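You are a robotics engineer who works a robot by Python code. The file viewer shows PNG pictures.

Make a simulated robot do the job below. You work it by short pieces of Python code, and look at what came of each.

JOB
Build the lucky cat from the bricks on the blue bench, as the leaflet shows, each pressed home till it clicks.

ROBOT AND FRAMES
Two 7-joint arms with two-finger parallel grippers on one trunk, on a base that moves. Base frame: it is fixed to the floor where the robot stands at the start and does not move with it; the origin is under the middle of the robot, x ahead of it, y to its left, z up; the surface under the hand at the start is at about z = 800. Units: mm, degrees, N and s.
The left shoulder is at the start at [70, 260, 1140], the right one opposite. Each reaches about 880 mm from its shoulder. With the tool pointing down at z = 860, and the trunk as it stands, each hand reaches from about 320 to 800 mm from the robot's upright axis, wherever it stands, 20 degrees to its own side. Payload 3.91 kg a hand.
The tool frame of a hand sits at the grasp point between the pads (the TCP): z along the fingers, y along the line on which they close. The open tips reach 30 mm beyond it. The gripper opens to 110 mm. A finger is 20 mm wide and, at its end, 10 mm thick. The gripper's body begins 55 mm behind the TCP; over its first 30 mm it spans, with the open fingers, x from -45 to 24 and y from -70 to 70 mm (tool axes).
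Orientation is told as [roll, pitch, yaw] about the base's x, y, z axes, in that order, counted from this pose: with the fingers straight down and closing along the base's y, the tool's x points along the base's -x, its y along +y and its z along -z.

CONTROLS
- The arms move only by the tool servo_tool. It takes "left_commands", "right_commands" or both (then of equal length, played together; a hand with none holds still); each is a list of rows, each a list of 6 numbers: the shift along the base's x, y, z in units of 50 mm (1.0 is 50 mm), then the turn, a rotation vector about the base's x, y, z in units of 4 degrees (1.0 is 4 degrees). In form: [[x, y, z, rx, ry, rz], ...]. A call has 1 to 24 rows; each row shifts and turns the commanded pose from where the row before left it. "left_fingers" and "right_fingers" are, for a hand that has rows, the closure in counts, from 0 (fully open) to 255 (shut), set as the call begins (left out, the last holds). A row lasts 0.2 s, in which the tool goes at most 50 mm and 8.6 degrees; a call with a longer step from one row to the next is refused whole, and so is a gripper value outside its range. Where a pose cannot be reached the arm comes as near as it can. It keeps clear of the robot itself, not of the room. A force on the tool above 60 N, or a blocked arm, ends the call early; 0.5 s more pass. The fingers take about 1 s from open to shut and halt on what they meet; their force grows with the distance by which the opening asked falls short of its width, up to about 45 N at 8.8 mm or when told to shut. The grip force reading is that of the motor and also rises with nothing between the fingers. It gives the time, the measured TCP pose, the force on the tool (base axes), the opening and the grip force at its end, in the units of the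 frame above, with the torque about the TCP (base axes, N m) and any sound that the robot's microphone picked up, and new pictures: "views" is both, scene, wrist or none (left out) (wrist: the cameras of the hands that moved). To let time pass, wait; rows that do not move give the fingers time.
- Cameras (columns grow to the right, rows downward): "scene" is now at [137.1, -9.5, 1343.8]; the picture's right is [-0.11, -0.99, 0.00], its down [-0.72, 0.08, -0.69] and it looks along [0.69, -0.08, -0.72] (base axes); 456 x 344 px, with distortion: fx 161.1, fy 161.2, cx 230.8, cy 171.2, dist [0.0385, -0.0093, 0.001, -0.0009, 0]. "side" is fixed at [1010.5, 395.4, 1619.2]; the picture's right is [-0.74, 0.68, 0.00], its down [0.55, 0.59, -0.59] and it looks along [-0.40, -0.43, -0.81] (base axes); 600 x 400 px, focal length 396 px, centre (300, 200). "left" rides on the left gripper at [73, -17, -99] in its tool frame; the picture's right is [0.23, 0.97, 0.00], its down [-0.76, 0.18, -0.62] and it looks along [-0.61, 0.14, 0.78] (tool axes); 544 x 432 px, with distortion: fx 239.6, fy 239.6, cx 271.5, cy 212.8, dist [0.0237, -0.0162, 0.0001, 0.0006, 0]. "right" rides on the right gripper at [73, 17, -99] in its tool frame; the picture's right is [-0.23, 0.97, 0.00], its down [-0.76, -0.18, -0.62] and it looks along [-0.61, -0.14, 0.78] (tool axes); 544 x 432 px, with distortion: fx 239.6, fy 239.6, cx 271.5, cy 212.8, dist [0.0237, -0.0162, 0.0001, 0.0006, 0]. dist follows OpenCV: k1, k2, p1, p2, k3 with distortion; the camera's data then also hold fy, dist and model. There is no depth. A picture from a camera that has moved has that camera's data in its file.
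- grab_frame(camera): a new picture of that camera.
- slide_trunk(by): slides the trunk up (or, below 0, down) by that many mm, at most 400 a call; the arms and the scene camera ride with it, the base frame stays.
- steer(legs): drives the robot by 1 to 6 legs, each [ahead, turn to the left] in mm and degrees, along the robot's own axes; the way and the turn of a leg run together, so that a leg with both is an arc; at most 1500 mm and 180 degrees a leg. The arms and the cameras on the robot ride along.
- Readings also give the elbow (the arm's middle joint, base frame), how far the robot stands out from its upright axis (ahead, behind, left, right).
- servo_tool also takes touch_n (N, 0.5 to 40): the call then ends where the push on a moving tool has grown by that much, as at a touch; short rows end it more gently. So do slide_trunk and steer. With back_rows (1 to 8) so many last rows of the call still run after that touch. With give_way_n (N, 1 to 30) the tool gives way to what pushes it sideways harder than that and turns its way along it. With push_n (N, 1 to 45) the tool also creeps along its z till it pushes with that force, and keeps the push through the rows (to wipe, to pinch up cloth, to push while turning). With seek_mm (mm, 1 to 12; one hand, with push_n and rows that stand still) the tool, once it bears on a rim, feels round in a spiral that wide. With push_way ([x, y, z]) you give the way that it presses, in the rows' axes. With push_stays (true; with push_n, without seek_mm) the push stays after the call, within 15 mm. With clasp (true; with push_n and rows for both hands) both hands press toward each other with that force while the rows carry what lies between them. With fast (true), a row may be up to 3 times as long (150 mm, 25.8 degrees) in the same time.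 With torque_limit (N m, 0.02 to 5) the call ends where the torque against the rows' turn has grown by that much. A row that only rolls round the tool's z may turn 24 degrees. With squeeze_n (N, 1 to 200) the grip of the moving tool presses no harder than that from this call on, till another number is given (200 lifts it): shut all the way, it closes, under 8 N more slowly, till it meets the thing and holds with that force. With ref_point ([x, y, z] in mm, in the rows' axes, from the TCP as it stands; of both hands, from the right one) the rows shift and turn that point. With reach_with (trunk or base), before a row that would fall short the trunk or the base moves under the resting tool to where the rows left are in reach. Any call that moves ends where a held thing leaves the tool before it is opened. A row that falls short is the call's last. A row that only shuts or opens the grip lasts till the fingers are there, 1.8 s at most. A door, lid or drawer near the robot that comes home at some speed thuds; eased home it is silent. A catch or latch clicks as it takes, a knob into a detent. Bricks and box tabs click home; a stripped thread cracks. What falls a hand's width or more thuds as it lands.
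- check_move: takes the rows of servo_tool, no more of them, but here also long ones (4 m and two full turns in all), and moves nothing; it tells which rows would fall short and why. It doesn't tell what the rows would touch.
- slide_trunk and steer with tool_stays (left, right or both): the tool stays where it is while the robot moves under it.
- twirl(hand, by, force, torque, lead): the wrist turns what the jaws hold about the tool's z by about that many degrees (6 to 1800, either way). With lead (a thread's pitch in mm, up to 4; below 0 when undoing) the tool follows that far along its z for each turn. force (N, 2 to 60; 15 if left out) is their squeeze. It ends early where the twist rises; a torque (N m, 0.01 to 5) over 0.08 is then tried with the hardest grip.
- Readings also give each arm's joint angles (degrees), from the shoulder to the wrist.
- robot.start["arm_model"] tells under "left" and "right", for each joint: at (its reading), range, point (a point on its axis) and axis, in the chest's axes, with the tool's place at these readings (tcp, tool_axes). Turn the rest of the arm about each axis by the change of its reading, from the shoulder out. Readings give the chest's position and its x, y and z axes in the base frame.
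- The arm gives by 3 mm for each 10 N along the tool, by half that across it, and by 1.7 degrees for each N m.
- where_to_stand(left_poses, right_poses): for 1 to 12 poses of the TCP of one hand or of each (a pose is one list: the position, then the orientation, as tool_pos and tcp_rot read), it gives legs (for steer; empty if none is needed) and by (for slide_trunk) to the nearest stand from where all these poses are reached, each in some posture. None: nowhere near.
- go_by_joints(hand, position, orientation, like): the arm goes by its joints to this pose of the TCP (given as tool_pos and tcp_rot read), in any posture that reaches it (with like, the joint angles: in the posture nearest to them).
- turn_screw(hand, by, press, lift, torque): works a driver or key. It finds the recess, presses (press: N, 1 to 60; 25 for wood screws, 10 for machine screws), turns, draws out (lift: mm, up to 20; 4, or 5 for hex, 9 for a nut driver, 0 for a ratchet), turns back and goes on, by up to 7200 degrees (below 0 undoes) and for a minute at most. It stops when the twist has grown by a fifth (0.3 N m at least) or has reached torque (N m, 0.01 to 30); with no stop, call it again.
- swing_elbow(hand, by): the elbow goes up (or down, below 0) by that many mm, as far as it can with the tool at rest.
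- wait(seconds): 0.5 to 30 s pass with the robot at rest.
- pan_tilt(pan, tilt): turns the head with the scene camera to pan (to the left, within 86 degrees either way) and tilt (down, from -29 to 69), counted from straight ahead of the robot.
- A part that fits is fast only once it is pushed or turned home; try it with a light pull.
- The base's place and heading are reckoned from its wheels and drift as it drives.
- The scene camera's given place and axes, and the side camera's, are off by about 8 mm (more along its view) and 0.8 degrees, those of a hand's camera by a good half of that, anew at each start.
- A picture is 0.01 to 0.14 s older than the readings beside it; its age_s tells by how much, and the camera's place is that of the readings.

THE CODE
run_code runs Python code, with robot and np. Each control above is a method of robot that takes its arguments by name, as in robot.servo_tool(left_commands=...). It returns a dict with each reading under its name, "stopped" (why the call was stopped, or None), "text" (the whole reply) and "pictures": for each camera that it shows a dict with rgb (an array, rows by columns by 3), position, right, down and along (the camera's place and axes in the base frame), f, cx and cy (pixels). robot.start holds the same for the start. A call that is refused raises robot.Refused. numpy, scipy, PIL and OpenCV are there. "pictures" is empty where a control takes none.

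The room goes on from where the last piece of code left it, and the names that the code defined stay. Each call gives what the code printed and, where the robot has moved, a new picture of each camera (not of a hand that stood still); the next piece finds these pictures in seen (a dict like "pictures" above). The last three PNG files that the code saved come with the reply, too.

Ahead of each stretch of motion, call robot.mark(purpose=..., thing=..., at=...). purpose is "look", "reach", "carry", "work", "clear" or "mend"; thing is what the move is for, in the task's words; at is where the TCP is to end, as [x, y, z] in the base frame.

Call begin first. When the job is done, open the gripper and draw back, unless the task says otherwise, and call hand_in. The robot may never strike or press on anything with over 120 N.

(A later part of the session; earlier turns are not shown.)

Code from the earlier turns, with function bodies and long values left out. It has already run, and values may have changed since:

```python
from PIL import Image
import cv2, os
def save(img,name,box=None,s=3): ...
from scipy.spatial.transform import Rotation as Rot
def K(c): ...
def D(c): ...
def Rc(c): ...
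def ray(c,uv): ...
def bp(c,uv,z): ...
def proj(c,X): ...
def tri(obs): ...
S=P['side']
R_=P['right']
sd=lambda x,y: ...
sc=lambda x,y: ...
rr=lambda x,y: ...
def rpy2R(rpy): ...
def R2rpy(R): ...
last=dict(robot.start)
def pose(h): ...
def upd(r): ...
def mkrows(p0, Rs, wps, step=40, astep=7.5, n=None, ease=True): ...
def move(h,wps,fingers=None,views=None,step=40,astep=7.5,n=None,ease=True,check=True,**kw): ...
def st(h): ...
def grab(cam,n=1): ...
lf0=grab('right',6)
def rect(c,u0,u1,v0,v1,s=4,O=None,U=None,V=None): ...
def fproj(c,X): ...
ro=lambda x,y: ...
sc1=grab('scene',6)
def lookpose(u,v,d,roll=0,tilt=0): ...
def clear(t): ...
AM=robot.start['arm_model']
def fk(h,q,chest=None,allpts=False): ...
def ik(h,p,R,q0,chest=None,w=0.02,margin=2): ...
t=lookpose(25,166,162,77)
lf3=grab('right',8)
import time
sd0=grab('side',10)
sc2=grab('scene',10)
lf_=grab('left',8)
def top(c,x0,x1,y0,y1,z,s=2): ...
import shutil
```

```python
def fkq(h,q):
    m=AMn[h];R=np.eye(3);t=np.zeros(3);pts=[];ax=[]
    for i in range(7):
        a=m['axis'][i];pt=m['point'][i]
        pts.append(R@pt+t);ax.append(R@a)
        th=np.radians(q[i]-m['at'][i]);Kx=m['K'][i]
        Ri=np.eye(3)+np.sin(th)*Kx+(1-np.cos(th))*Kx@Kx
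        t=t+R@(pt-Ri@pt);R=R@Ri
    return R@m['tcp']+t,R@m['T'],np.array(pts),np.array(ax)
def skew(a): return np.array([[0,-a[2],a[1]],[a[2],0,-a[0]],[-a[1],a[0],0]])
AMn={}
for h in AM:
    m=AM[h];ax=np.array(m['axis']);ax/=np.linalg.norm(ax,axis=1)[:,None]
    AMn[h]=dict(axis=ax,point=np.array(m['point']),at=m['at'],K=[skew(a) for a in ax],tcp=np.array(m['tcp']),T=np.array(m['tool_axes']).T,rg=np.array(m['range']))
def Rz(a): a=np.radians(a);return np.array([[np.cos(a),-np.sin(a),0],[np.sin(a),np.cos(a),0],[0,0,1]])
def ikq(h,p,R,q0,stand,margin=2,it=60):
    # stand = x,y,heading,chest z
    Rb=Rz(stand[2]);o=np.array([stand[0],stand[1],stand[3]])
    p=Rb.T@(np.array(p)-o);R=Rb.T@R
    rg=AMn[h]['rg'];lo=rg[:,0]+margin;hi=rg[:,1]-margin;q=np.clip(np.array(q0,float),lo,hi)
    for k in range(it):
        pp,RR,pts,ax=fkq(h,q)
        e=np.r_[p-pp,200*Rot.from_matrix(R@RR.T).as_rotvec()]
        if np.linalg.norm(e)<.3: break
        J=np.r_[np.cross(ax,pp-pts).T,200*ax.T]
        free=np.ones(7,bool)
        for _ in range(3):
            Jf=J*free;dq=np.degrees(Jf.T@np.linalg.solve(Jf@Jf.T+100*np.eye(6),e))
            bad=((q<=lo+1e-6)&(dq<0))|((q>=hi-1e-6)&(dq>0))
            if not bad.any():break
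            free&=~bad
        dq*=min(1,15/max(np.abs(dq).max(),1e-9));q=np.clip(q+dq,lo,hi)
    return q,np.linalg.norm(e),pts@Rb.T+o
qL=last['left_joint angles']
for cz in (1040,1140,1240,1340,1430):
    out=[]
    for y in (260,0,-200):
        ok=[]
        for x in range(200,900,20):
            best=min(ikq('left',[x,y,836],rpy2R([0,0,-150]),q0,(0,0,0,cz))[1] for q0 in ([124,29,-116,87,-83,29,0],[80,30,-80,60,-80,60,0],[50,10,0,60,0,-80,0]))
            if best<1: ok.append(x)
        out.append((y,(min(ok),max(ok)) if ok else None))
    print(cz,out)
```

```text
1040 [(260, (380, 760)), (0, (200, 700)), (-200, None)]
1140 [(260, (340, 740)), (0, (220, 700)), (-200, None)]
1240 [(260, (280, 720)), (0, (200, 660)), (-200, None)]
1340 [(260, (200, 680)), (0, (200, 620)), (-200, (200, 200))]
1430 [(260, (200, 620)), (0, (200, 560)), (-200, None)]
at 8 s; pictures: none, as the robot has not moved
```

```python
Lp=[[931,113,840],[877,-85,840],[866,187,836],[880,33,840],[784,-65,840],[683,39,850],[683,39,960],[475,103,840],[530,224,840],[558,13,836]]
Rp=[[529,-301,840],[475,-162,840],[473,-92,840],[460,-21,840],[558,-114,840],[683,39,850],[683,39,960]]
t0=time.time()
print(robot.where_to_stand(left_poses=[p+[0,0,-90] for p in Lp])['text'][:300])
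print(robot.where_to_stand(left_poses=[p+[0,0,-90] for p in Lp],right_poses=[p+[0,0,-90] for p in Rp])['text'][:300])
def inframe(p,stand):
    # pose as it would be at the present stand
    q=Rz(stand[2]).T@(np.array(p,float)-[stand[0],stand[1],0]);return [float(q[0]-4),float(q[1]),float(q[2]-(stand[3]-1140))]
for stand in [(220,-70,-5,1140),(200,-60,-15,1140),(180,-50,-25,1140)]:
    print(stand)
    for h,PP in (('left',Lp),('right',Rp)):
        o=[]
        for p in PP:
            r=robot.where_to_stand(**{h+'_poses':[inframe(p,stand)+[0,0,-150]]})
            o.append((r.get('legs')==[] , r.get('by')))
        print(h,o)
print(time.time()-t0)
```

```text
legs: [[0.0, -26.6], [335.4, 0.0], [0.0, 11.6]]
by: 200.0
legs: [[0.0, -14.0], [309.2, 0.0], [0.0, 14.0]]
by: 200.0
(220, -70, -5, 1140)
left [(False, 0.0), (False, 0.0), (True, -100.0), (False, 0.0), (True, 0.0), (True, 0.0), (True, 0.0), (True, 200.0), (True, 100.0), (True, 0.0)]
right [(True, 100.0), (True, 0.0), (True, 0.0), (True, 0.0), (True, 0.0), (False, 0.0), (True, 0.0)]
(200, -60, -15, 1140)
left [(False, 0.0), (False, 0.0), (True, 0.0), (False, 0.0), (True, 0.0), (True, 0.0), (True, 0.0), (True, 200.0), (True, 100.0), (True, 0.0)]
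right [(True, 0.0), (True, 0.0), (True, 0.0), (False, 0.0), (True, 0.0), (False, 0.0), (False, 0.0)]
(180, -50, -25, 1140)
left [(False, 0.0), (False, 0.0), (True, 0.0), (True, 0.0), (True, 0.0), (True, 0.0), (True, 0.0), (True, 200.0), (True, 200.0), (True, 100.0)]
right [(True, 0.0), (True, 0.0), (True, 0.0), (False, 0.0), (True, 0.0), (False, 0.0), (False, 0.0)]
19.745017528533936
at 8 s; pictures: scene, side
```

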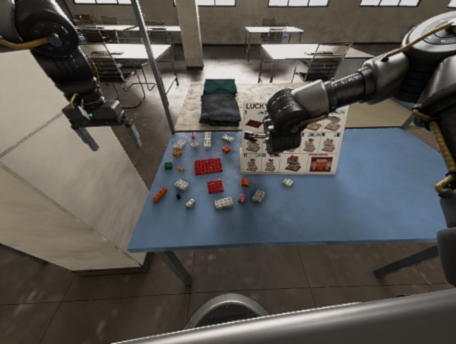

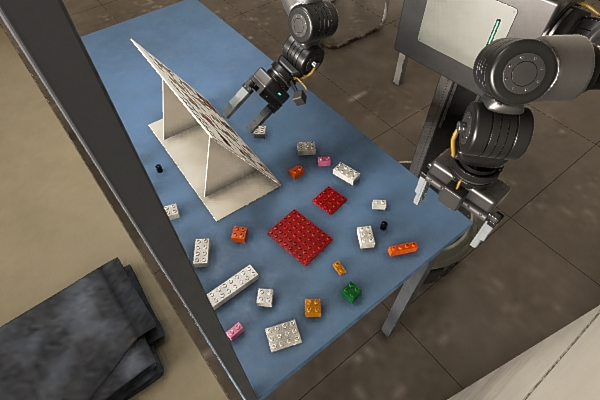

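```python
sb=lambda x,y:(330+x/3.5-.36,y/3.5-.36)
def atY(c,uv,y):
    d=ray(c,uv)[0];p=np.array(c['position']);return p+d*(y-p[1])/d[1]
def atX(c,uv,x):
    d=ray(c,uv)[0];p=np.array(c['position']);return p+d*(x-p[0])/d[0]
for uv in [(385,265),(283,598),(445,295),(385,450),(225,170),(800,15),(308,138),(655,35)]:
    print(uv,[atY(sd0,sb(*uv),y).round() for y in (-180,-120,-80,0,80,120,180)])
save(sd0,'a.png',(380,0,520,200),6)
save(S,'b.png',(380,0,600,200),5)
```

```text
(385, 265) [array([-240., -180.,  683.]), array([-110., -120.,  780.]), array([-23., -80., 845.]), array([151.,   0., 976.]), array([ 325.,   80., 1106.]), array([ 412.,  120., 1171.]), array([ 542.,  180., 1269.])]
(283, 598) [array([-273., -180.,  100.]), array([-139., -120.,  258.]), array([-50., -80., 364.]), array([129.,   0., 575.]), array([307.,  80., 786.]), array([396., 120., 892.]), array([ 530.,  180., 1050.])]
(445, 295) [array([-429., -180.,  545.]), array([-279., -120.,  657.]), array([-179.,  -80.,  732.]), array([ 21.,   0., 881.]), array([ 221.,   80., 1030.]), array([ 322.,  120., 1105.]), array([ 472.,  180., 1217.])]
(385, 450) [array([-429., -180.,  288.]), array([-279., -120.,  427.]), array([-179.,  -80.,  519.]), array([ 21.,   0., 704.]), array([222.,  80., 889.]), array([322., 120., 982.]), array([ 472.,  180., 1121.])]
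(225, 170) [array([ 111., -180.,  951.]), array([ 205., -120., 1021.]), array([ 267.,  -80., 1067.]), array([ 392.,    0., 1160.]), array([ 518.,   80., 1253.]), array([ 580.,  120., 1299.]), array([ 674.,  180., 1369.])]
(800, 15) [array([-1296.,  -180.,   584.]), array([-1056.,  -120.,   692.]), array([-896.,  -80.,  764.]), array([-575.,    0.,  908.]), array([-254.,   80., 1052.]), array([ -94.,  120., 1124.]), array([ 147.,  180., 1232.])]
(308, 138) [array([  -8., -180.,  930.]), array([  98., -120., 1002.]), array([ 169.,  -80., 1050.]), array([ 310.,    0., 1146.]), array([ 452.,   80., 1241.]), array([ 523.,  120., 1289.]), array([ 629.,  180., 1361.])]
(655, 35) [array([-745., -180.,  755.]), array([-562., -120.,  845.]), array([-440.,  -80.,  905.]), array([-196.,    0., 1025.]), array([  48.,   80., 1145.]), array([ 170.,  120., 1205.]), array([ 353.,  180., 1296.])]
at 8 s; pictures: a.png, b.png
```

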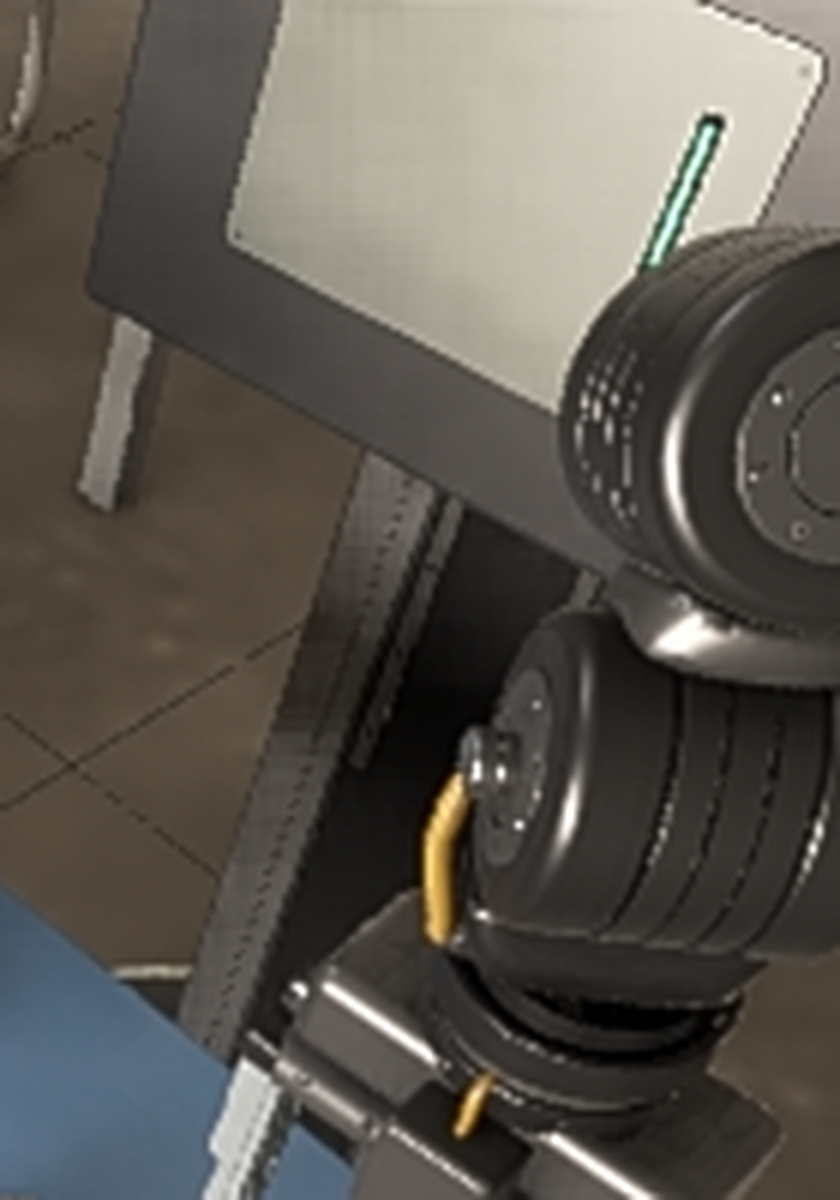

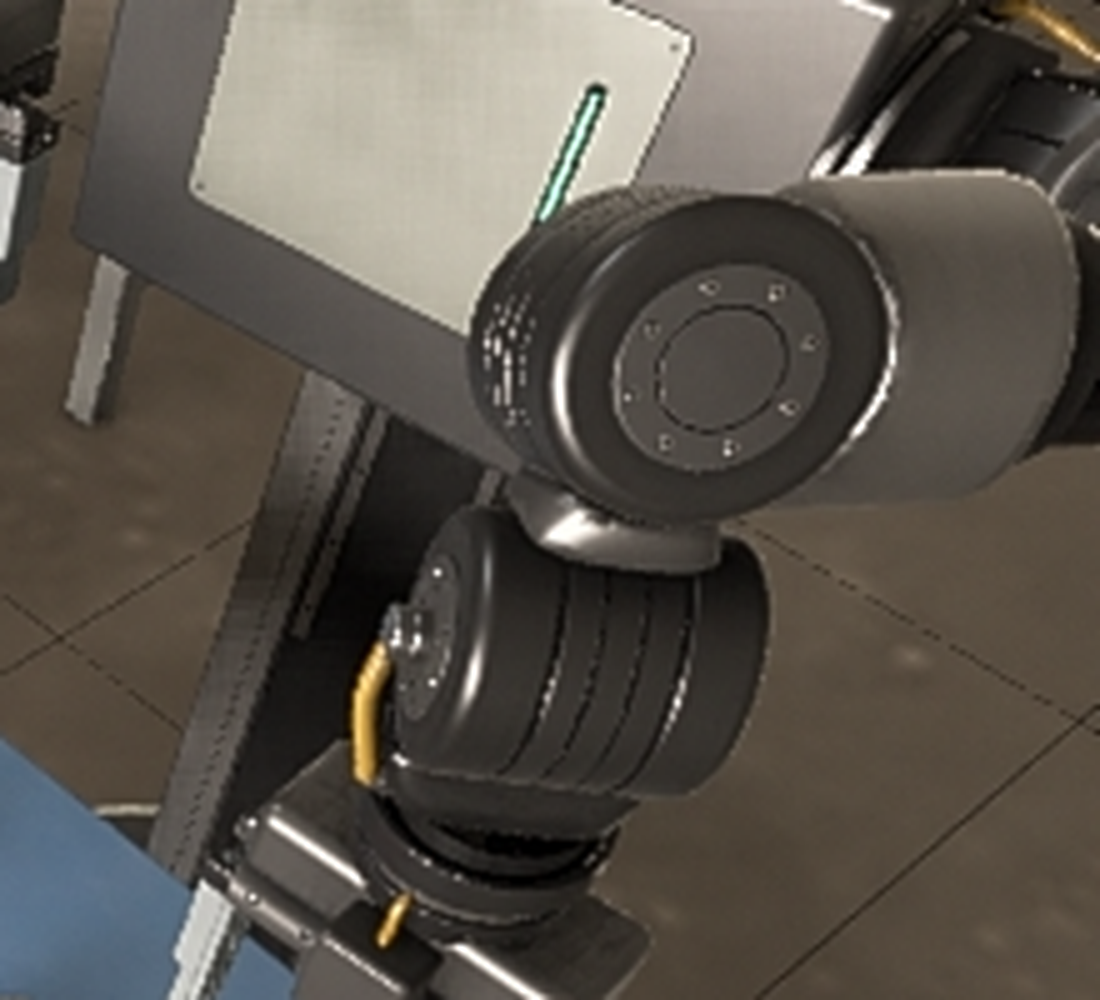

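```python
lib=r'''
import numpy as np, cv2
from scipy.spatial.transform import Rotation as Rot
from scipy.ndimage import map_coordinates, gaussian_filter
GEO=dict(pitch=16.,gap=0.2,sr=4.8,si=3.1,sh=3.5,hb=19.2,hp=6.4,lip=3.4)
def T4(p,R):
    T=np.eye(4);T[:3,:3]=R;T[:3,3]=p;return T
def Txyz(x,y,z,a): return T4([x,y,z],Rz(a))
def xf(T,X): return np.asarray(X,float)@T[:3,:3].T+T[:3,3]
def inv(T): return T4(-T[:3,:3].T@T[:3,3],T[:3,:3].T)
def dT(v): return T4(v[:3],Rot.from_rotvec(np.radians(v[3:6])).as_matrix())
def yawof(T): return np.degrees(np.arctan2(T[1,0],T[0,0]))
def dims(sp):
    nx,ny,k=sp[:3];g=GEO
    return nx*g['pitch']/2-g['gap']/2,ny*g['pitch']/2-g['gap']/2,(g['hp'] if k=='p' else g['hb'])
def studs(sp):
    nx,ny,k=sp[:3];g=GEO
    xs=[(i-(nx-1)/2)*g['pitch'] for i in range(nx)]
    if k=='s': xs=xs[:1]     # studs at -x, slope falls to +x
    return np.array([[x,(j-(ny-1)/2)*g['pitch']] for x in xs for j in range(ny)])
def edges(sp,camloc,ds=1.5,use_studs=True):
    a,b,h=dims(sp);k=sp[2];g=GEO;Pn=[];Tn=[];Ty=[]
    def seg(p,q,ty,m=1.2):
        p=np.array(p,float);q=np.array(q,float);L=np.linalg.norm(q-p)
        if L<2*m+.3: return
        n=max(int((L-2*m)/ds)+1,2);s=np.linspace(m,L-m,n);t=(q-p)/L
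        Pn.append(p+s[:,None]*t);Tn.append(np.tile(t,(n,1)));Ty.append(np.full(n,ty))
    def circ(c,r,z,ty,n):
        th=np.arange(n)*2*np.pi/n
        Pn.append(np.c_[c[0]+r*np.cos(th),c[1]+r*np.sin(th),np.full(n,z)]);Tn.append(np.c_[-np.sin(th),np.cos(th),np.zeros(n)]);Ty.append(np.full(n,ty))
    if k=='r':
        circ((0,0),a,h,0,36);circ((0,0),a,0,2,36)
        d=np.hypot(camloc[0],camloc[1]);ph=np.arctan2(camloc[1],camloc[0])
        if d>a:
            for s in(-1,1):
                an=ph+s*np.arccos(a/d);seg((a*np.cos(an),a*np.sin(an),0),(a*np.cos(an),a*np.sin(an),h),1)
    elif k=='s':
        l=g['lip']
        for y in(-b,b):
            seg((-a,y,h),(0,y,h),0);seg((0,y,h),(a,y,l),0);seg((-a,y,0),(a,y,0),2);seg((-a,y,0),(-a,y,h),1);seg((a,y,0),(a,y,l),1)
        seg((-a,-b,h),(-a,b,h),0);seg((0,-b,h),(0,b,h),0);seg((a,-b,l),(a,b,l),0);seg((a,-b,0),(a,b,0),2);seg((-a,-b,0),(-a,b,0),2)
    else:
        c=[(-a,-b),(a,-b),(a,b),(-a,b)]
        for i in range(4):
            p,q=c[i],c[(i+1)%4]
            seg(p+(h,),q+(h,),0);seg(p+(0,),q+(0,),2);seg(p+(0,),p+(h,),1)
    if use_studs:
        for c in studs(sp):
            circ(c,g['sr'],h+g['sh'],3,14);circ(c,g['si'],h+g['sh'],4,10)
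    return np.concatenate(Pn),np.concatenate(Tn),np.concatenate(Ty)
def hitconvex(o,Pt,N,d):
    # segment o->Pt hits the convex N x <= d
    v=Pt-o;den=v@N.T;num=d-N@o
    with np.errstate(divide='ignore',invalid='ignore'): t=num/den
    t0=np.where(den<0,t,-np.inf).max(1);t1=np.where(den>0,t,np.inf).min(1)
    par=((np.abs(den)<1e-12)&(num<0)).any(1)
    return (np.maximum(t0,0)<np.minimum(t1,1))&~par
def boxplanes(lo,hi):
    return np.r_[np.eye(3),-np.eye(3)],np.r_[hi,-np.array(lo)].astype(float)
def cylplanes(c,r,z0,z1,n=12):
    th=np.arange(n)*2*np.pi/n;N=np.r_[np.c_[np.cos(th),np.sin(th),np.zeros(n)],[[0,0,1],[0,0,-1]]]
    return N,np.r_[r+N[:n,:2]@np.array(c),z1,-z0]
def occluded(X,cam,sp,T,e=0.15,with_studs=True):
    Ti=inv(T);Y=xf(Ti,X);o=xf(Ti,cam);a,b,h=dims(sp);g=GEO
    out=np.zeros(len(X),bool)
    near=hitconvex(o,Y,*boxplanes([-a-2,-b-2,-2],[a+2,b+2,h+g['sh']+2]))
    if not near.any(): return out
    Yn=Y[near]
    if sp[2]=='r': N,d=cylplanes((0,0),a-e-.1,e,h-e,24)
    else:
        N,d=boxplanes([-a+e,-b+e,e],[a-e,b-e,h-e])
        if sp[2]=='s':
            n=np.array([h-g['lip'],0,a]);n=n/np.linalg.norm(n);N=np.r_[N,[n]];d=np.r_[d,n[2]*h-e]
    m=hitconvex(o,Yn,N,d)
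    if with_studs:
        for c in studs(sp): m|=hitconvex(o,Yn,*cylplanes(c,g['sr']+.6,h-.5,h+g['sh']-.2,8))
    out[near]=m;return out
def gripocc(X,cam,Tt,w):
    Ti=inv(Tt);Y=xf(Ti,X);o=xf(Ti,cam);m=np.zeros(len(X),bool)
    for s in(-1,1):
        for (xa,th,z0,z1) in((12,12.5,-5,31.5),(15,22,-60,3)):
            ys=sorted([s*(w/2-1.2),s*(w/2+th)])
            m|=hitconvex(o,Y,*boxplanes([-xa,ys[0],z0],[xa,ys[1],z1]))
    m|=hitconvex(o,Y,*boxplanes([-50,-80,-140],[26,80,-52]))
    return m
def prep(c,sig=0.6):
    key='_pre%.2f'%sig
    if key not in c:
        I=np.sqrt(c.get('rgbf',c['rgb']).astype(float)+6)*16
        c[key]=gaussian_filter(I,(sig,sig,0))
    return c[key]
def samples(c,parts,occ=(),grip=None,ds=1.5,use_studs=True):
    # parts: list of (spec,T) to be measured; occ: further occluders
    cam=np.array(c['position'],float);A=[];B=[];C_=[];Id=[]
    for i,(sp,T) in enumerate(parts):
        Pn,Tn,Ty=edges(sp,xf(inv(T),cam),ds,use_studs)
        A.append(xf(T,Pn));B.append(Tn@T[:3,:3].T);C_.append(Ty);Id.append(np.full(len(Ty),i))
    X=np.concatenate(A);Tg=np.concatenate(B);Ty=np.concatenate(C_);Id=np.concatenate(Id)
    uv=fproj(c,X);H,W=c['rgb'].shape[:2]
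    ok=(uv[:,0]>4)&(uv[:,0]<W-5)&(uv[:,1]>4)&(uv[:,1]<H-5)&(((X-cam)@np.array(c['along']))>20)
    X,Tg,Ty,Id=X[ok],Tg[ok],Ty[ok],Id[ok]
    ok=np.ones(len(X),bool)
    if grip is not None and len(X): ok&=~gripocc(X,cam,*grip)
    for sp,T in parts:
        if ok.any(): ok[ok]&=~occluded(X[ok],cam,sp,T)
    for sp,T in occ:
        if ok.any(): ok[ok]&=~occluded(X[ok],cam,sp,T,e=-1.2)
    return X[ok],Tg[ok],Ty[ok],Id[ok]
def search(c,X,Tg,rad=3.,sig=0.6):
    I=prep(c,sig);uv=fproj(c,X);t=fproj(c,X+.3*Tg)-uv;t/=np.linalg.norm(t,axis=1)[:,None]+1e-9
    n=np.c_[-t[:,1],t[:,0]];st=.25;s=np.arange(-rad-.5,rad+.5+1e-6,st)
    prof=0
    for k in(-.7,0,.7):
        Q=(uv+k*t)[:,None,:]+s[None,:,None]*n[:,None,:]
        prof=prof+np.stack([cv2.remap(I[...,ch].astype(np.float32),Q[...,0].astype(np.float32),Q[...,1].astype(np.float32),cv2.INTER_CUBIC,borderMode=cv2.BORDER_REPLICATE) for ch in range(3)],-1)/3
    g=np.linalg.norm(prof[:,4:]-prof[:,:-4],axis=2);s2=s[2:-2]
    pk=np.zeros_like(g,bool);pk[:,1:-1]=(g[:,1:-1]>=g[:,:-2])&(g[:,1:-1]>g[:,2:])
    sc=np.where(pk,np.minimum(g,45)*np.exp(-.5*(s2/(rad*.6))**2),0);j=sc.argmax(1);i=np.arange(len(j));j=np.clip(j,1,len(s2)-2)
    a,b,d=g[i,j-1],g[i,j],g[i,j+1];off=s2[j]+st*np.clip(.5*(a-d)/np.minimum(a-2*b+d,-1e-6),-1,1)
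    w=np.clip((b-3)/18,0,1)*(sc[i,j]>0)
    return uv+off[:,None]*n,n,w
TW=np.array([1,1,.4,.5,.5])
def fit(c,parts,T0,dof,occ=(),grip=None,rads=(4,3,2,1.5,1.5),prior=None,use_studs=True,ds=1.5,ret=False):
    # parts given in the frame T0; T=T0@dT(v), v over dof
    T=T0.copy();dof=list(dof);tot=np.zeros(6)
    for rad in rads:
        X,Tg,Ty,Id=samples(c,[(sp,T@t) for sp,t in parts],occ,grip,ds,use_studs and rad<=2.1)
        if len(X)<8: return T,dict(n=0,rms=9,sd=np.full(len(dof),9.),inl=0)
        m,n,w=search(c,X,Tg,rad,sig=.6 if rad<3.5 else 1.);w=w*TW[Ty];Xl=xf(inv(T),X)
        for it in range(5):
            r0=((fproj(c,xf(T,Xl))-m)*n).sum(1);J=[]
            for k in dof:
                v=np.zeros(6);v[k]=.01;J.append((((fproj(c,xf(T@dT(v),Xl))-m)*n).sum(1)-r0)/.01)
            J=np.array(J).T;ww=w/(1+(r0/(.25*rad+.1))**2)
            Hh=J.T@(J*ww[:,None]);b=J.T@(ww*r0);L=np.full(len(dof),1e-3)
            if prior is not None: L=L+1/np.array(prior)[dof]**2
            d=-np.linalg.solve(Hh+np.diag(L),b+(L-1e-3)*tot[dof]);v=np.zeros(6);v[dof]=d;T=T@dT(v);tot+=v
    r0=((fproj(c,xf(T,Xl))-m)*n).sum(1)
    info=dict(n=int((w>.1).sum()),rms=float(np.sqrt((ww*r0**2).sum()/ww.sum())),sd=np.sqrt(np.diag(np.linalg.inv(Hh+np.diag(L)))),inl=float(((np.abs(r0)<.6)*w).sum()/TW[Ty].sum()))
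    if ret: info.update(Xl=Xl,m=m,nn=n,w=w,Ty=Ty,r=r0,Id=Id)
    return T,info
def overlay(c,groups,name,box=None,s=5,grip=None,pad=25,maxw=1100):
    al=[p for g in groups for p in g];uvs=[]
    for gi,g in enumerate(groups):
        X,Tg,Ty,Id=samples(c,g,[p for k,gg in enumerate(groups) if k!=gi for p in gg],grip,ds=2.)
        uvs.append(fproj(c,X))
    H,W=c['rgb'].shape[:2]
    if box is None:
        u=np.concatenate(uvs);box=(max(int(u[:,0].min())-pad,0),max(int(u[:,1].min())-pad,0),min(int(u[:,0].max())+pad,W),min(int(u[:,1].max())+pad,H))
    s=min(s,maxw/(box[2]-box[0]),maxw/(box[3]-box[1]))
    im=cv2.resize(c['rgb'][box[1]:box[3],box[0]:box[2]],None,fx=s,fy=s,interpolation=cv2.INTER_CUBIC)
    for gi,u in enumerate(uvs):
        for x,y in (u-box[:2]+.5)*s-.5: cv2.circle(im,(int(x*8),int(y*8)),8,[(0,255,0),(255,0,255),(0,255,255),(255,255,0)][gi%4],-1,cv2.LINE_AA,3)
    if name: Image.fromarray(im).save(name)
    return im
'''
exec(lib)
ZT=803.
I4=np.eye(4)
BR={ # name: spec, x,y,yaw
 'base':((8,6,'p'),683,39,-87),'y22':((2,2,'b'),778,183,40),'w24a':((4,2,'b'),462,-21,-84),'w24b':((4,2,'b'),877,-85,45),
 'w22a':((2,2,'b'),531,-297,52),'w22b':((2,2,'b'),840,98,45),'o22':((2,2,'b'),784,-63,45),'w23a':((3,2,'b'),478,-160,-35),'w23b':((3,2,'b'),572,146,45),
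 'w28':((8,2,'b'),882,32,-2),'o14':((4,1,'b'),532,224,-28),'r44':((4,4,'p'),558,13,4),'y12':((2,1,'p'),676,159,85),'w12':((2,1,'b'),478,105,-45),
 'p1':((2,1,'b'),476,-90,-38),'p2':((2,1,'b'),932,113,0),'k1':((1,1,'r'),516,153,0),'k2':((1,1,'r'),817,-372,0),'w34':((4,3,'p'),866,187,-22),'s1':((2,2,'s'),559,-112,-90),'g22':((2,2,'b'),695,214,3),'w23c':((3,2,'b'),878,-235,-12)}
SP={k:v[0] for k,v in BR.items()}
TB={k:Txyz(v[1],v[2],ZT,v[3]) for k,v in BR.items()}
def show(T): return np.r_[T[:3,3],yawof(T)].round(2)
TS={}
for k in TB:
    T=TB[k].copy();T[2,3]=808
    T,inf=fit(sd0,[(SP[k],I4)],T,[0,1,5] if SP[k][2]!='r' else [0,1],rads=(4,4,3,3,2.2,2.2),use_studs=False)
    TS[k]=T;print(k,show(T),round(inf['inl'],2))
overlay(sd0,[[(SP[k],TS[k]) for k in TS]],'a.png',s=4,maxw=1300);
```

```text
base [684.89  39.01 808.   -85.62] 0.8
y22 [783.86 186.86 808.    48.9 ] 0.85
w24a [465.27 -17.92 808.   -81.32] 0.91
w24b [879.87 -78.39 808.    52.25] 0.82
w22a [ 536.26 -291.37  808.     45.24] 0.8
w22b [842.64 102.16 808.    44.82] 0.87
o22 [787.35 -58.77 808.    39.89] 0.89
w23a [ 481.99 -155.68  808.    -36.18] 0.7
w23b [573.57 146.65 808.    53.76] 0.79
w28 [884.66  35.03 808.    -3.37] 0.74
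o14 [535.09 225.78 808.   -29.27] 0.76
r44 [557.28  12.56 808.     4.4 ] 0.8
y12 [675.42 159.06 808.    85.1 ] 0.74
w12 [479.34 105.98 808.   -48.6 ] 0.75
p1 [479.11 -88.57 808.   -40.91] 0.9
p2 [933.7  116.62 808.    -1.61] 0.93
k1 [519.89 155.6  808.     0.  ] 0.8
k2 [ 819.37 -368.58  808.      0.  ] 0.64
w34 [866.09 187.32 808.   -24.81] 0.97
s1 [ 557.91 -116.38  808.    -92.23] 0.65
g22 [699.16 218.29 808.     2.96] 0.68
w23c [ 878.78 -225.5   808.    -20.64] 0.59
at 8 s; pictures: a.png
```

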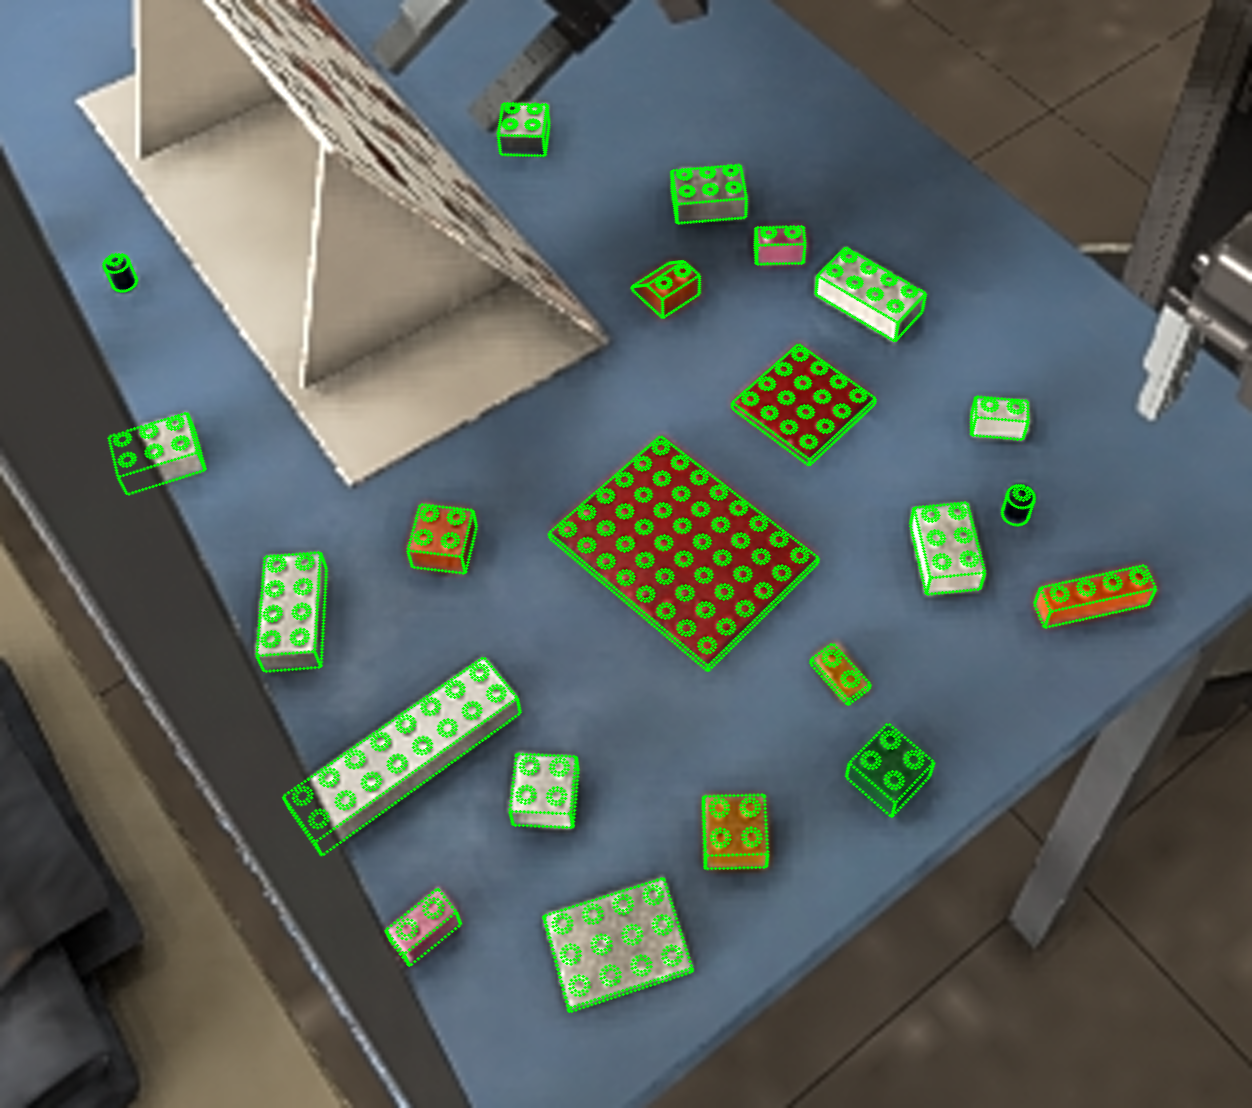

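```python
for uv in [(380+452/6,505/6),(380+590/6,580/6),(380+435/6,490/6),(380+365/6,450/6)]:
    print(np.round(uv,1),[atY(sd0,uv,y).round() for y in (-80,-60,-40,0,40,60)])
print('TL',tri([(S,sd(273,349)),(sc1,(150+560/6-.4,90+80/6-.4)),(lf0,ro(168,512))]))
stand=(280,-88,0,1340)
for h,p_,ps in [('right',[465,-18,950],-81),('right',[465,-18,840],-81),('right',[700,39,850],-85),('left',[784,187,950],-131),('left',[660,39,850],-175),('left',[934,117,838],-90),('left',[880,-78,838],-128),('right',[820,-369,850],-180),('right',[880,-226,840],-200)]:
    q,e,pts=ikq(h,p_,rpy2R([0,0,ps]),last[h+'_joint angles'],stand,it=150)
    r=robot.where_to_stand(**{h+'_poses':[inframe(p_,stand)[:2]+[p_[2],0,0,ps]]})
    print(h,p_,q.round(),round(e,1),pts[3].round(),r['legs'],r['by'])
```

```text
[455.3  84.2] [array([-167.,  -80.,  737.]), array([-118.,  -60.,  774.]), array([-68., -40., 811.]), array([ 31.,   0., 885.]), array([130.,  40., 959.]), array([180.,  60., 997.])]
[478.3  96.7] [array([-451.,  -80.,  525.]), array([-389.,  -60.,  571.]), array([-328.,  -40.,  617.]), array([-205.,    0.,  709.]), array([-82.,  40., 801.]), array([-20.,  60., 847.])]
[452.5  81.7] [array([-136.,  -80.,  763.]), array([-88., -60., 799.]), array([-39., -40., 835.]), array([ 57.,   0., 907.]), array([153.,  40., 979.]), array([ 202.,   60., 1015.])]
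[440.8  75. ] [array([-30., -80., 843.]), array([ 14., -60., 876.]), array([ 57., -40., 908.]), array([145.,   0., 974.]), array([ 233.,   40., 1039.]), array([ 276.,   60., 1072.])]
TL (array([ 763.62, -130.84, 1066.9 ]), [array([-0.2,  1.4]), array([ 1.1, -0.4]), array([3.5, 0.3])])
right [465, -18, 950] [  73.  -21. -108.  118.  -82.  -20.  -50.] 21.5 [ 674. -185. 1228.] [[-75.0, 0.0]] 0.0
right [465, -18, 840] [  56.  -21. -117.   99.  -82.  -33.  -63.] 1.1 [ 627. -187. 1138.] [[-75.0, 0.0]] 0.0
right [700, 39, 850] [  60.  -21.  -92.   50.  -78.  -28. -117.] 0.2 [ 644. -184. 1166.] [] 0.0
left [784, 187, 950] [  99.   29. -135.  101.  -48.    1.   28.] 0.0 [ 690.  337. 1371.] [] 0.0
left [660, 39, 850] [  83.    9. -134.  108.  -48.  -20.    9.] 0.0 [ 721.  207. 1270.] [] 0.0
left [934, 117, 838] [  75.   -1. -145.   29.  -42.   34.   54.] 0.1 [ 708.  145. 1216.] [[75.0, 0.0]] 0.0
left [880, -78, 838] [  71.  -21. -145.   23.  -49.   32.   28.] 0.7 [ 670.   20. 1205.] [[75.0, 0.0]] 0.0
right [820, -369, 850] [  76.   29. -113.   76.  -58.   -5.  -42.] 0.1 [ 680. -508. 1243.] [] 0.0
right [880, -226, 840] [  72.    4. -109.   45.  -63.    1.  -26.] 0.0 [ 707. -345. 1213.] [] 0.0
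at 8 s; pictures: scene, side
```

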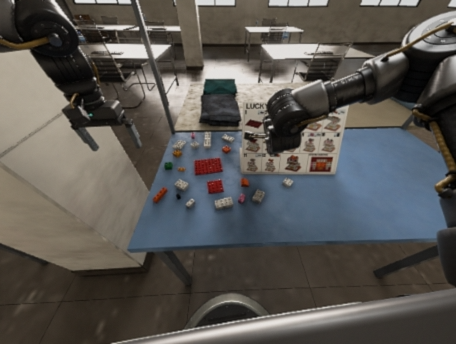

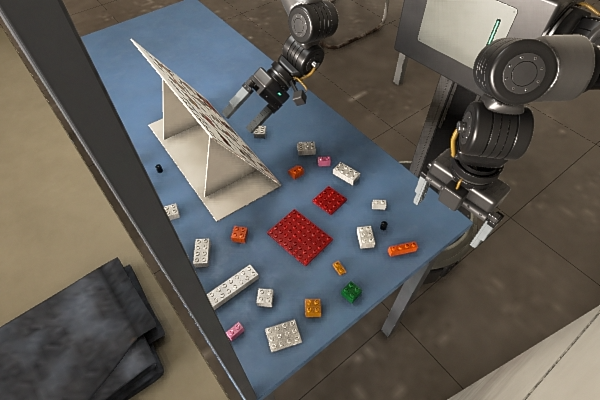

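```python
def canreach(h,p_,psi,stand):
    p,R=pose(h)
    ch=last['chest position'];hd=last['robot x, y, heading'][2]
    rel=Rz(stand[2]).T@(np.array(p_,float)-[stand[0],stand[1],stand[3]])
    q=Rz(hd)@rel+ch
    ps=psi-stand[2]+hd
    mid=((p+q)/2+[0,0,40],rpy2R([0,0,(R2rpy(R)[2]+ps)/2]))
    rows=mkrows(p,R,[mid,(q+[0,0,100],rpy2R([0,0,ps])),(q,rpy2R([0,0,ps]))],step=60,astep=15,ease=False)
    t=robot.check_move(**{h+'_commands':rows})['text']
    return 'ok' if 'every row' in t else t.split('fall short:')[1][:70]+'/%d'%len(rows)
t0=time.time()
for stand in [(290,-88,0,1240),(290,-88,0,1290),(290,-88,0,1340)]:
    print(stand)
    for k,h,ps in [('p2','left',-90),('w24b','left',-128),('w28','left',-93),('w24a','left',-81),('w12','left',-138),('o14','left',-119),('k1','left',-130),('base','left',-85),('base','left',-175),('w24a','right',-81),('p1','right',-131),('w23a','right',-126),('w22a','right',-135),('base','right',-85),('base','right',-175)]:
        print('  ',k,h,canreach(h,np.r_[TS[k][:2,3],838],ps,stand))
print(time.time()-t0)
```

```text
(290, -88, 0, 1240)
   p2 left ok
   w24b left ok
   w28 left ok
   w24a left  row 6, 7, 8, 9, 10 (row 6: joint 4 at its end (1 is at the shoulder);/10
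   w12 left  row 6, 7, 8, 9, 10, 11 (row 6: joint 3, 4 at its end (1 is at the sho/11
   o14 left  row 6, 7, 8, 9, 10 (row 6: joint 4 at its end (1 is at the shoulder);/10
   k1 left  row 6, 7, 8, 9, 10, 11 (row 6: joint 4 at its end (1 is at the should/11
   base left ok
   base left ok
   w24a right  row 9, 10, 11 (row 9: joint 2, 5 at its end (1 is at the shoulder); s/11
   p1 right ok
   w23a right  row 7, 8, 9, 10 (row 7: the arm would meet the robot's body; short by/10
   w22a right  row 7, 8, 9, 10 (row 7: joint 3, 4 at its end (1 is at the shoulder);/10
   base right ok
   base right ok
(290, -88, 0, 1290)
   p2 left ok
   w24b left ok
   w28 left ok
   w24a left  row 7, 8, 9, 10, 11 (row 7: joint 3, 4 at its end (1 is at the should/11
   w12 left  row 6, 7, 8, 9, 10, 11 (row 6: joint 4 at its end (1 is at the should/11
   o14 left  row 7, 8, 9, 10 (row 7: joint 3, 4 at its end (1 is at the shoulder);/10
   k1 left  row 7, 8, 9, 10, 11 (row 7: joint 3, 4 at its end (1 is at the should/11
   base left ok
   base left ok
   w24a right  row 10, 11, 12 (row 10: joint 2, 5 at its end (1 is at the shoulder);/12
   p1 right ok
   w23a right  row 9 (row 9: the arm would meet the robot's body; short by 49.0 mm a/11
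   w22a right  row 7, 8, 9 (row 7: joint 3, 4 at its end (1 is at the shoulder); sho/10
   base right ok
   base right ok
(290, -88, 0, 1340)
   p2 left ok
   w24b left ok
   w28 left ok
   w24a left  row 7, 8, 9 (row 7: joint 3, 4 at its end (1 is at the shoulder); sho/11
   w12 left  row 6, 7, 8, 9, 10, 11 (row 6: joint 3, 4 at its end (1 is at the sho/11
   o14 left  row 7, 8 (row 7: joint 3, 4 at its end (1 is at the shoulder); short /10
   k1 left  row 7, 8, 9, 10 (row 7: joint 3, 4 at its end (1 is at the shoulder);/11
   base left ok
   base left ok
   w24a right  row 10, 11, 12 (row 10: joint 2, 5 at its end (1 is at the shoulder);/12
   p1 right ok
   w23a right ok
   w22a right ok
   base right ok
   base right ok
15.113694667816162
at 8 s; pictures: scene, side
```

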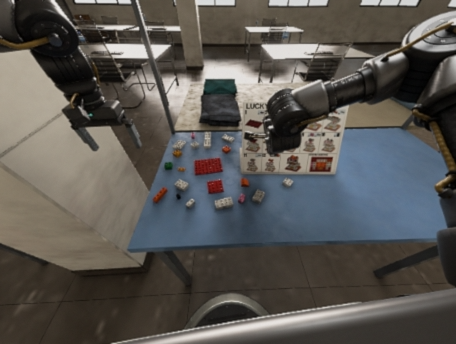

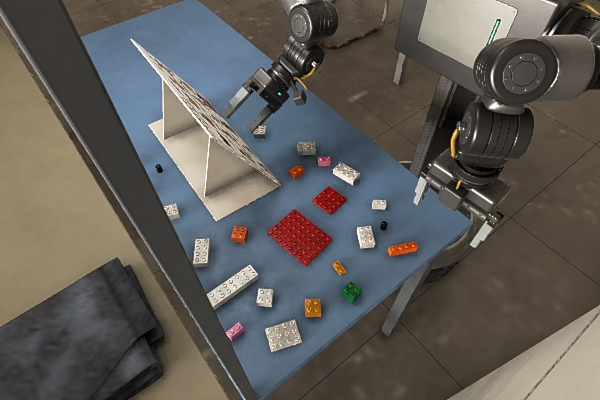

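```python
def canreach(h,p_,psi,stand,hov=80):
    p,R=pose(h)
    ch=last['chest position'];hd=last['robot x, y, heading'][2]
    rel=Rz(stand[2]).T@(np.array(p_,float)-[stand[0],stand[1],stand[3]])
    q=Rz(hd)@rel+ch
    ps=psi-stand[2]+hd
    mid=(np.r_[(p[:2]*.6+q[:2]*.4),q[2]+hov+30],rpy2R([0,0,(R2rpy(R)[2]+ps)/2]))
    rows=mkrows(p,R,[mid,(q+[0,0,hov],rpy2R([0,0,ps])),(q,rpy2R([0,0,ps]))],step=70,astep=20,ease=False)
    t=robot.check_move(**{h+'_commands':rows})['text']
    if 'every row' in t: return 'ok'
    s=t.split('fall short:')[1];rw=[int(x) for x in s.split('(')[0].replace('row','').split(',')]
    return 'X' if len(rows) in rw else ('hov' if max(rw)>=len(rows)-2 else 'path')
L=[('p2','left',-90),('w24b','left',-128),('w28','left',-93),('w34','left',-115),('w24a','left',-81),('w12','left',-138),('o14','left',-119),('k1','left',-130),('r44','left',-85),('base','left',-175),('w24a','right',-81),('p1','right',-131),('w23a','right',-126),('w22a','right',-135),('base','right',-85),('base','right',-175)]
print([k+h[0] for k,h,_ in L])
for sx,sy,hd in [(235,-60,0),(255,-75,0),(210,-50,0)]:
  for cz in (1180,1260,1340):
    stand=(sx,sy,hd,cz)
    print(stand,[canreach(h,np.r_[TS[k][:2,3],838],ps,stand) for k,h,ps in L])
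```

```text
['p2l', 'w24bl', 'w28l', 'w34l', 'w24al', 'w12l', 'o14l', 'k1l', 'r44l', 'basel', 'w24ar', 'p1r', 'w23ar', 'w22ar', 'baser', 'baser']
(235, -60, 0, 1180) ['ok', 'ok', 'ok', 'ok', 'X', 'X', 'X', 'X', 'ok', 'ok', 'ok', 'ok', 'X', 'X', 'ok', 'ok']
(235, -60, 0, 1260) ['X', 'X', 'ok', 'ok', 'ok', 'X', 'hov', 'hov', 'ok', 'ok', 'ok', 'ok', 'ok', 'ok', 'ok', 'ok']
(235, -60, 0, 1340) ['X', 'X', 'X', 'ok', 'ok', 'ok', 'ok', 'ok', 'ok', 'ok', 'ok', 'ok', 'ok', 'ok', 'ok', 'ok']
(255, -75, 0, 1180) ['ok', 'ok', 'ok', 'ok', 'X', 'X', 'X', 'X', 'ok', 'ok', 'ok', 'ok', 'X', 'X', 'ok', 'ok']
(255, -75, 0, 1260) ['ok', 'ok', 'ok', 'ok', 'ok', 'X', 'hov', 'X', 'ok', 'ok', 'ok', 'ok', 'ok', 'hov', 'ok', 'ok']
(255, -75, 0, 1340) ['X', 'X', 'ok', 'ok', 'ok', 'ok', 'ok', 'ok', 'ok', 'ok', 'ok', 'ok', 'ok', 'ok', 'ok', 'ok']
(210, -50, 0, 1180) ['X', 'X', 'ok', 'ok', 'ok', 'X', 'hov', 'X', 'ok', 'ok', 'ok', 'ok', 'hov', 'hov', 'ok', 'ok']
(210, -50, 0, 1260) ['X', 'X', 'X', 'ok', 'ok', 'hov', 'ok', 'ok', 'ok', 'ok', 'ok', 'ok', 'ok', 'ok', 'ok', 'ok']
(210, -50, 0, 1340) ['X', 'X', 'X', 'ok', 'ok', 'ok', 'ok', 'ok', 'ok', 'ok', 'ok', 'ok', 'ok', 'ok', 'ok', 'ok']
at 8 s; pictures: scene, side
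```

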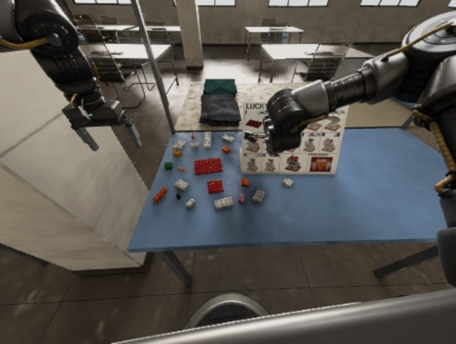

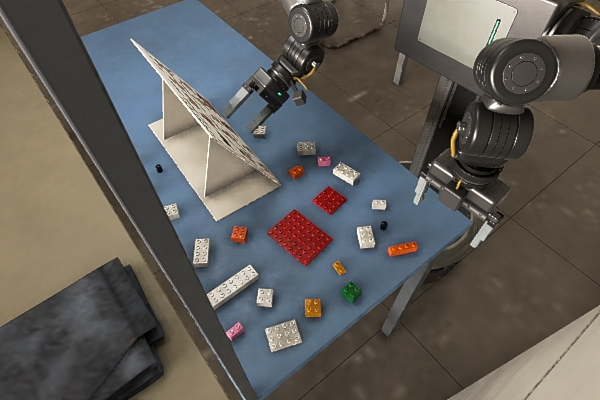

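```python
robot.mark(purpose='reach',thing='white 2x4 brick (step 2)',at=[465.,-18.,840.])
r=upd(robot.slide_trunk(by=200));print(r['stopped']);st('left');st('right')
assert not r['stopped'] and last['right_tool_pos'][2]>1180
r=upd(robot.steer(legs=[[75,-23],[113,0],[85,23]]));print(r['text'])
```

```text
None
left t 11.2 pos [566.7, 285.4, 1254.1] rot [0.0, 0.0, 0.0] F [0.5, -0.1, -0.2] M [0.03, -0.04, 0.0] w 109.9 gf 0.0 q [124.6, 29.0, -116.7, 86.7, -83.7, 30.2, 142.2]
right t 11.2 pos [632.4, -211.4, 1188.4] rot [57.0, -10.9, -91.9] F [0.5, -0.7, 0.6] M [-0.01, 0.01, 0.04] w 109.7 gf 0.0 q [114.1, 21.9, -120.9, 115.3, -72.6, -45.4, -90.0]
time_s: 15.5
left_tool_pos: [824.7, 206.4, 1254.4]
left_tcp_rot: [0.0, 0.1, 0.1]
left_ft_force: [0.3, 0.8, 0.4]
left_moment: [-0.01, -0.02, -0.01]
left_gripper_width: 109.9
left_gripper_force: 0.1
left_joint angles: [124.5, 29.0, -116.6, 86.6, -83.8, 30.2, 142.1]
left_elbow: [619.0, 338.1, 1517.5]
right_tool_pos: [892.1, -288.9, 1188.7]
right_tcp_rot: [57.0, -10.9, -91.9]
right_ft_force: [0.2, 0.2, -0.7]
right_moment: [0.01, -0.02, 0.01]
right_gripper_width: 109.7
right_gripper_force: 0.0
right_joint angles: [114.0, 22.0, -120.8, 115.2, -72.6, -45.4, -90.1]
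right_elbow: [666.4, -454.9, 1468.8]
trunk travel left (down, up): [-845.0, 95.0]
robot x, y, heading: [260.5, -73.8, -0.0]
stands out: [694.0, 284.0, 501.0, 451.0]
chest position: [257.8, -79.8, 1334.7]
chest axes: [[1.0, 0.0015, -0.0004], [-0.0015, 1.0, 0.0002], [0.0004, -0.0002, 1.0]]
head pan, tilt: [-6.3, 46.4]
at 16 s; pictures: scene, right, left, side
```

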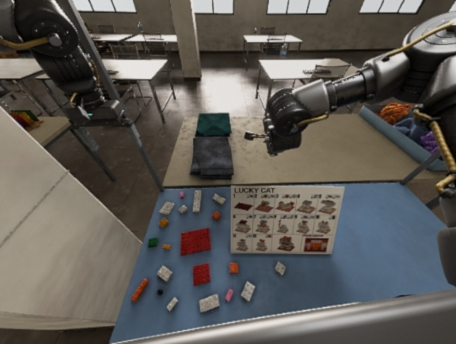

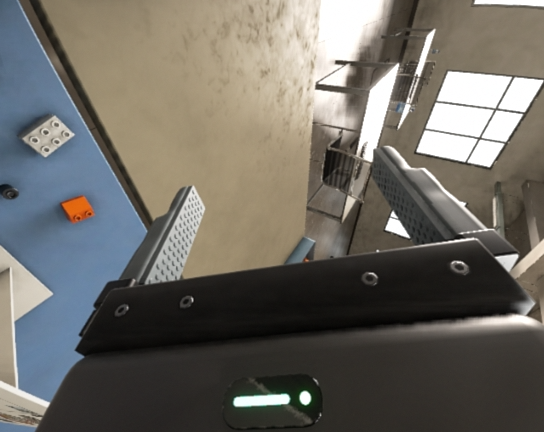

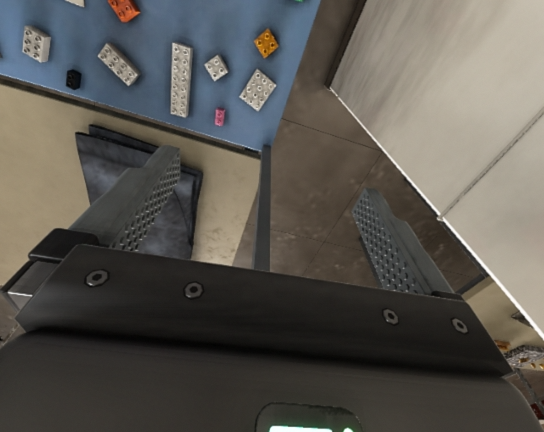

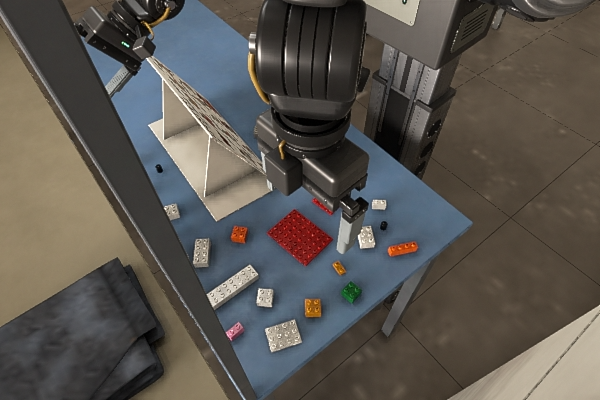

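```python
OBS=[]
def snap(h,n=6,tag=''):
    c=grab(h,n);p,R=pose(h);c['Tt']=T4(p,R);c['w']=last[h+'_gripper_width'];c['hand']=h;c['tag']=tag;OBS.append(c);return c
cr=snap('right');cl=snap('left');sc3=grab('scene',8)
print('w23d',bp(cr,(48,134),825),'s2',bp(cr,(77,208),820),'k2',bp(cr,(9,191),820))
print('k22',bp(cl,(73,79),820),'w23c',bp(cl,(35,44),822),'y22',bp(cl,(266,42),822))
a=top(cr,650,1000,-650,-250,822,2.5);b=top(cl,700,1000,-300,260,822,2.2)
save(a,'a.png',None,1);save(b,'b.png',None,1)
```

```text
w23d [ 908.59 -332.68  825.  ] s2 [ 875.21 -443.09  820.  ] k2 [ 832.43 -373.93  820.  ]
k22 [ 927.73 -167.48  820.  ] w23c [ 880.1  -220.69  822.  ] y22 [783.36 188.54 822.  ]
at 16 s; pictures: a.png, b.png
```

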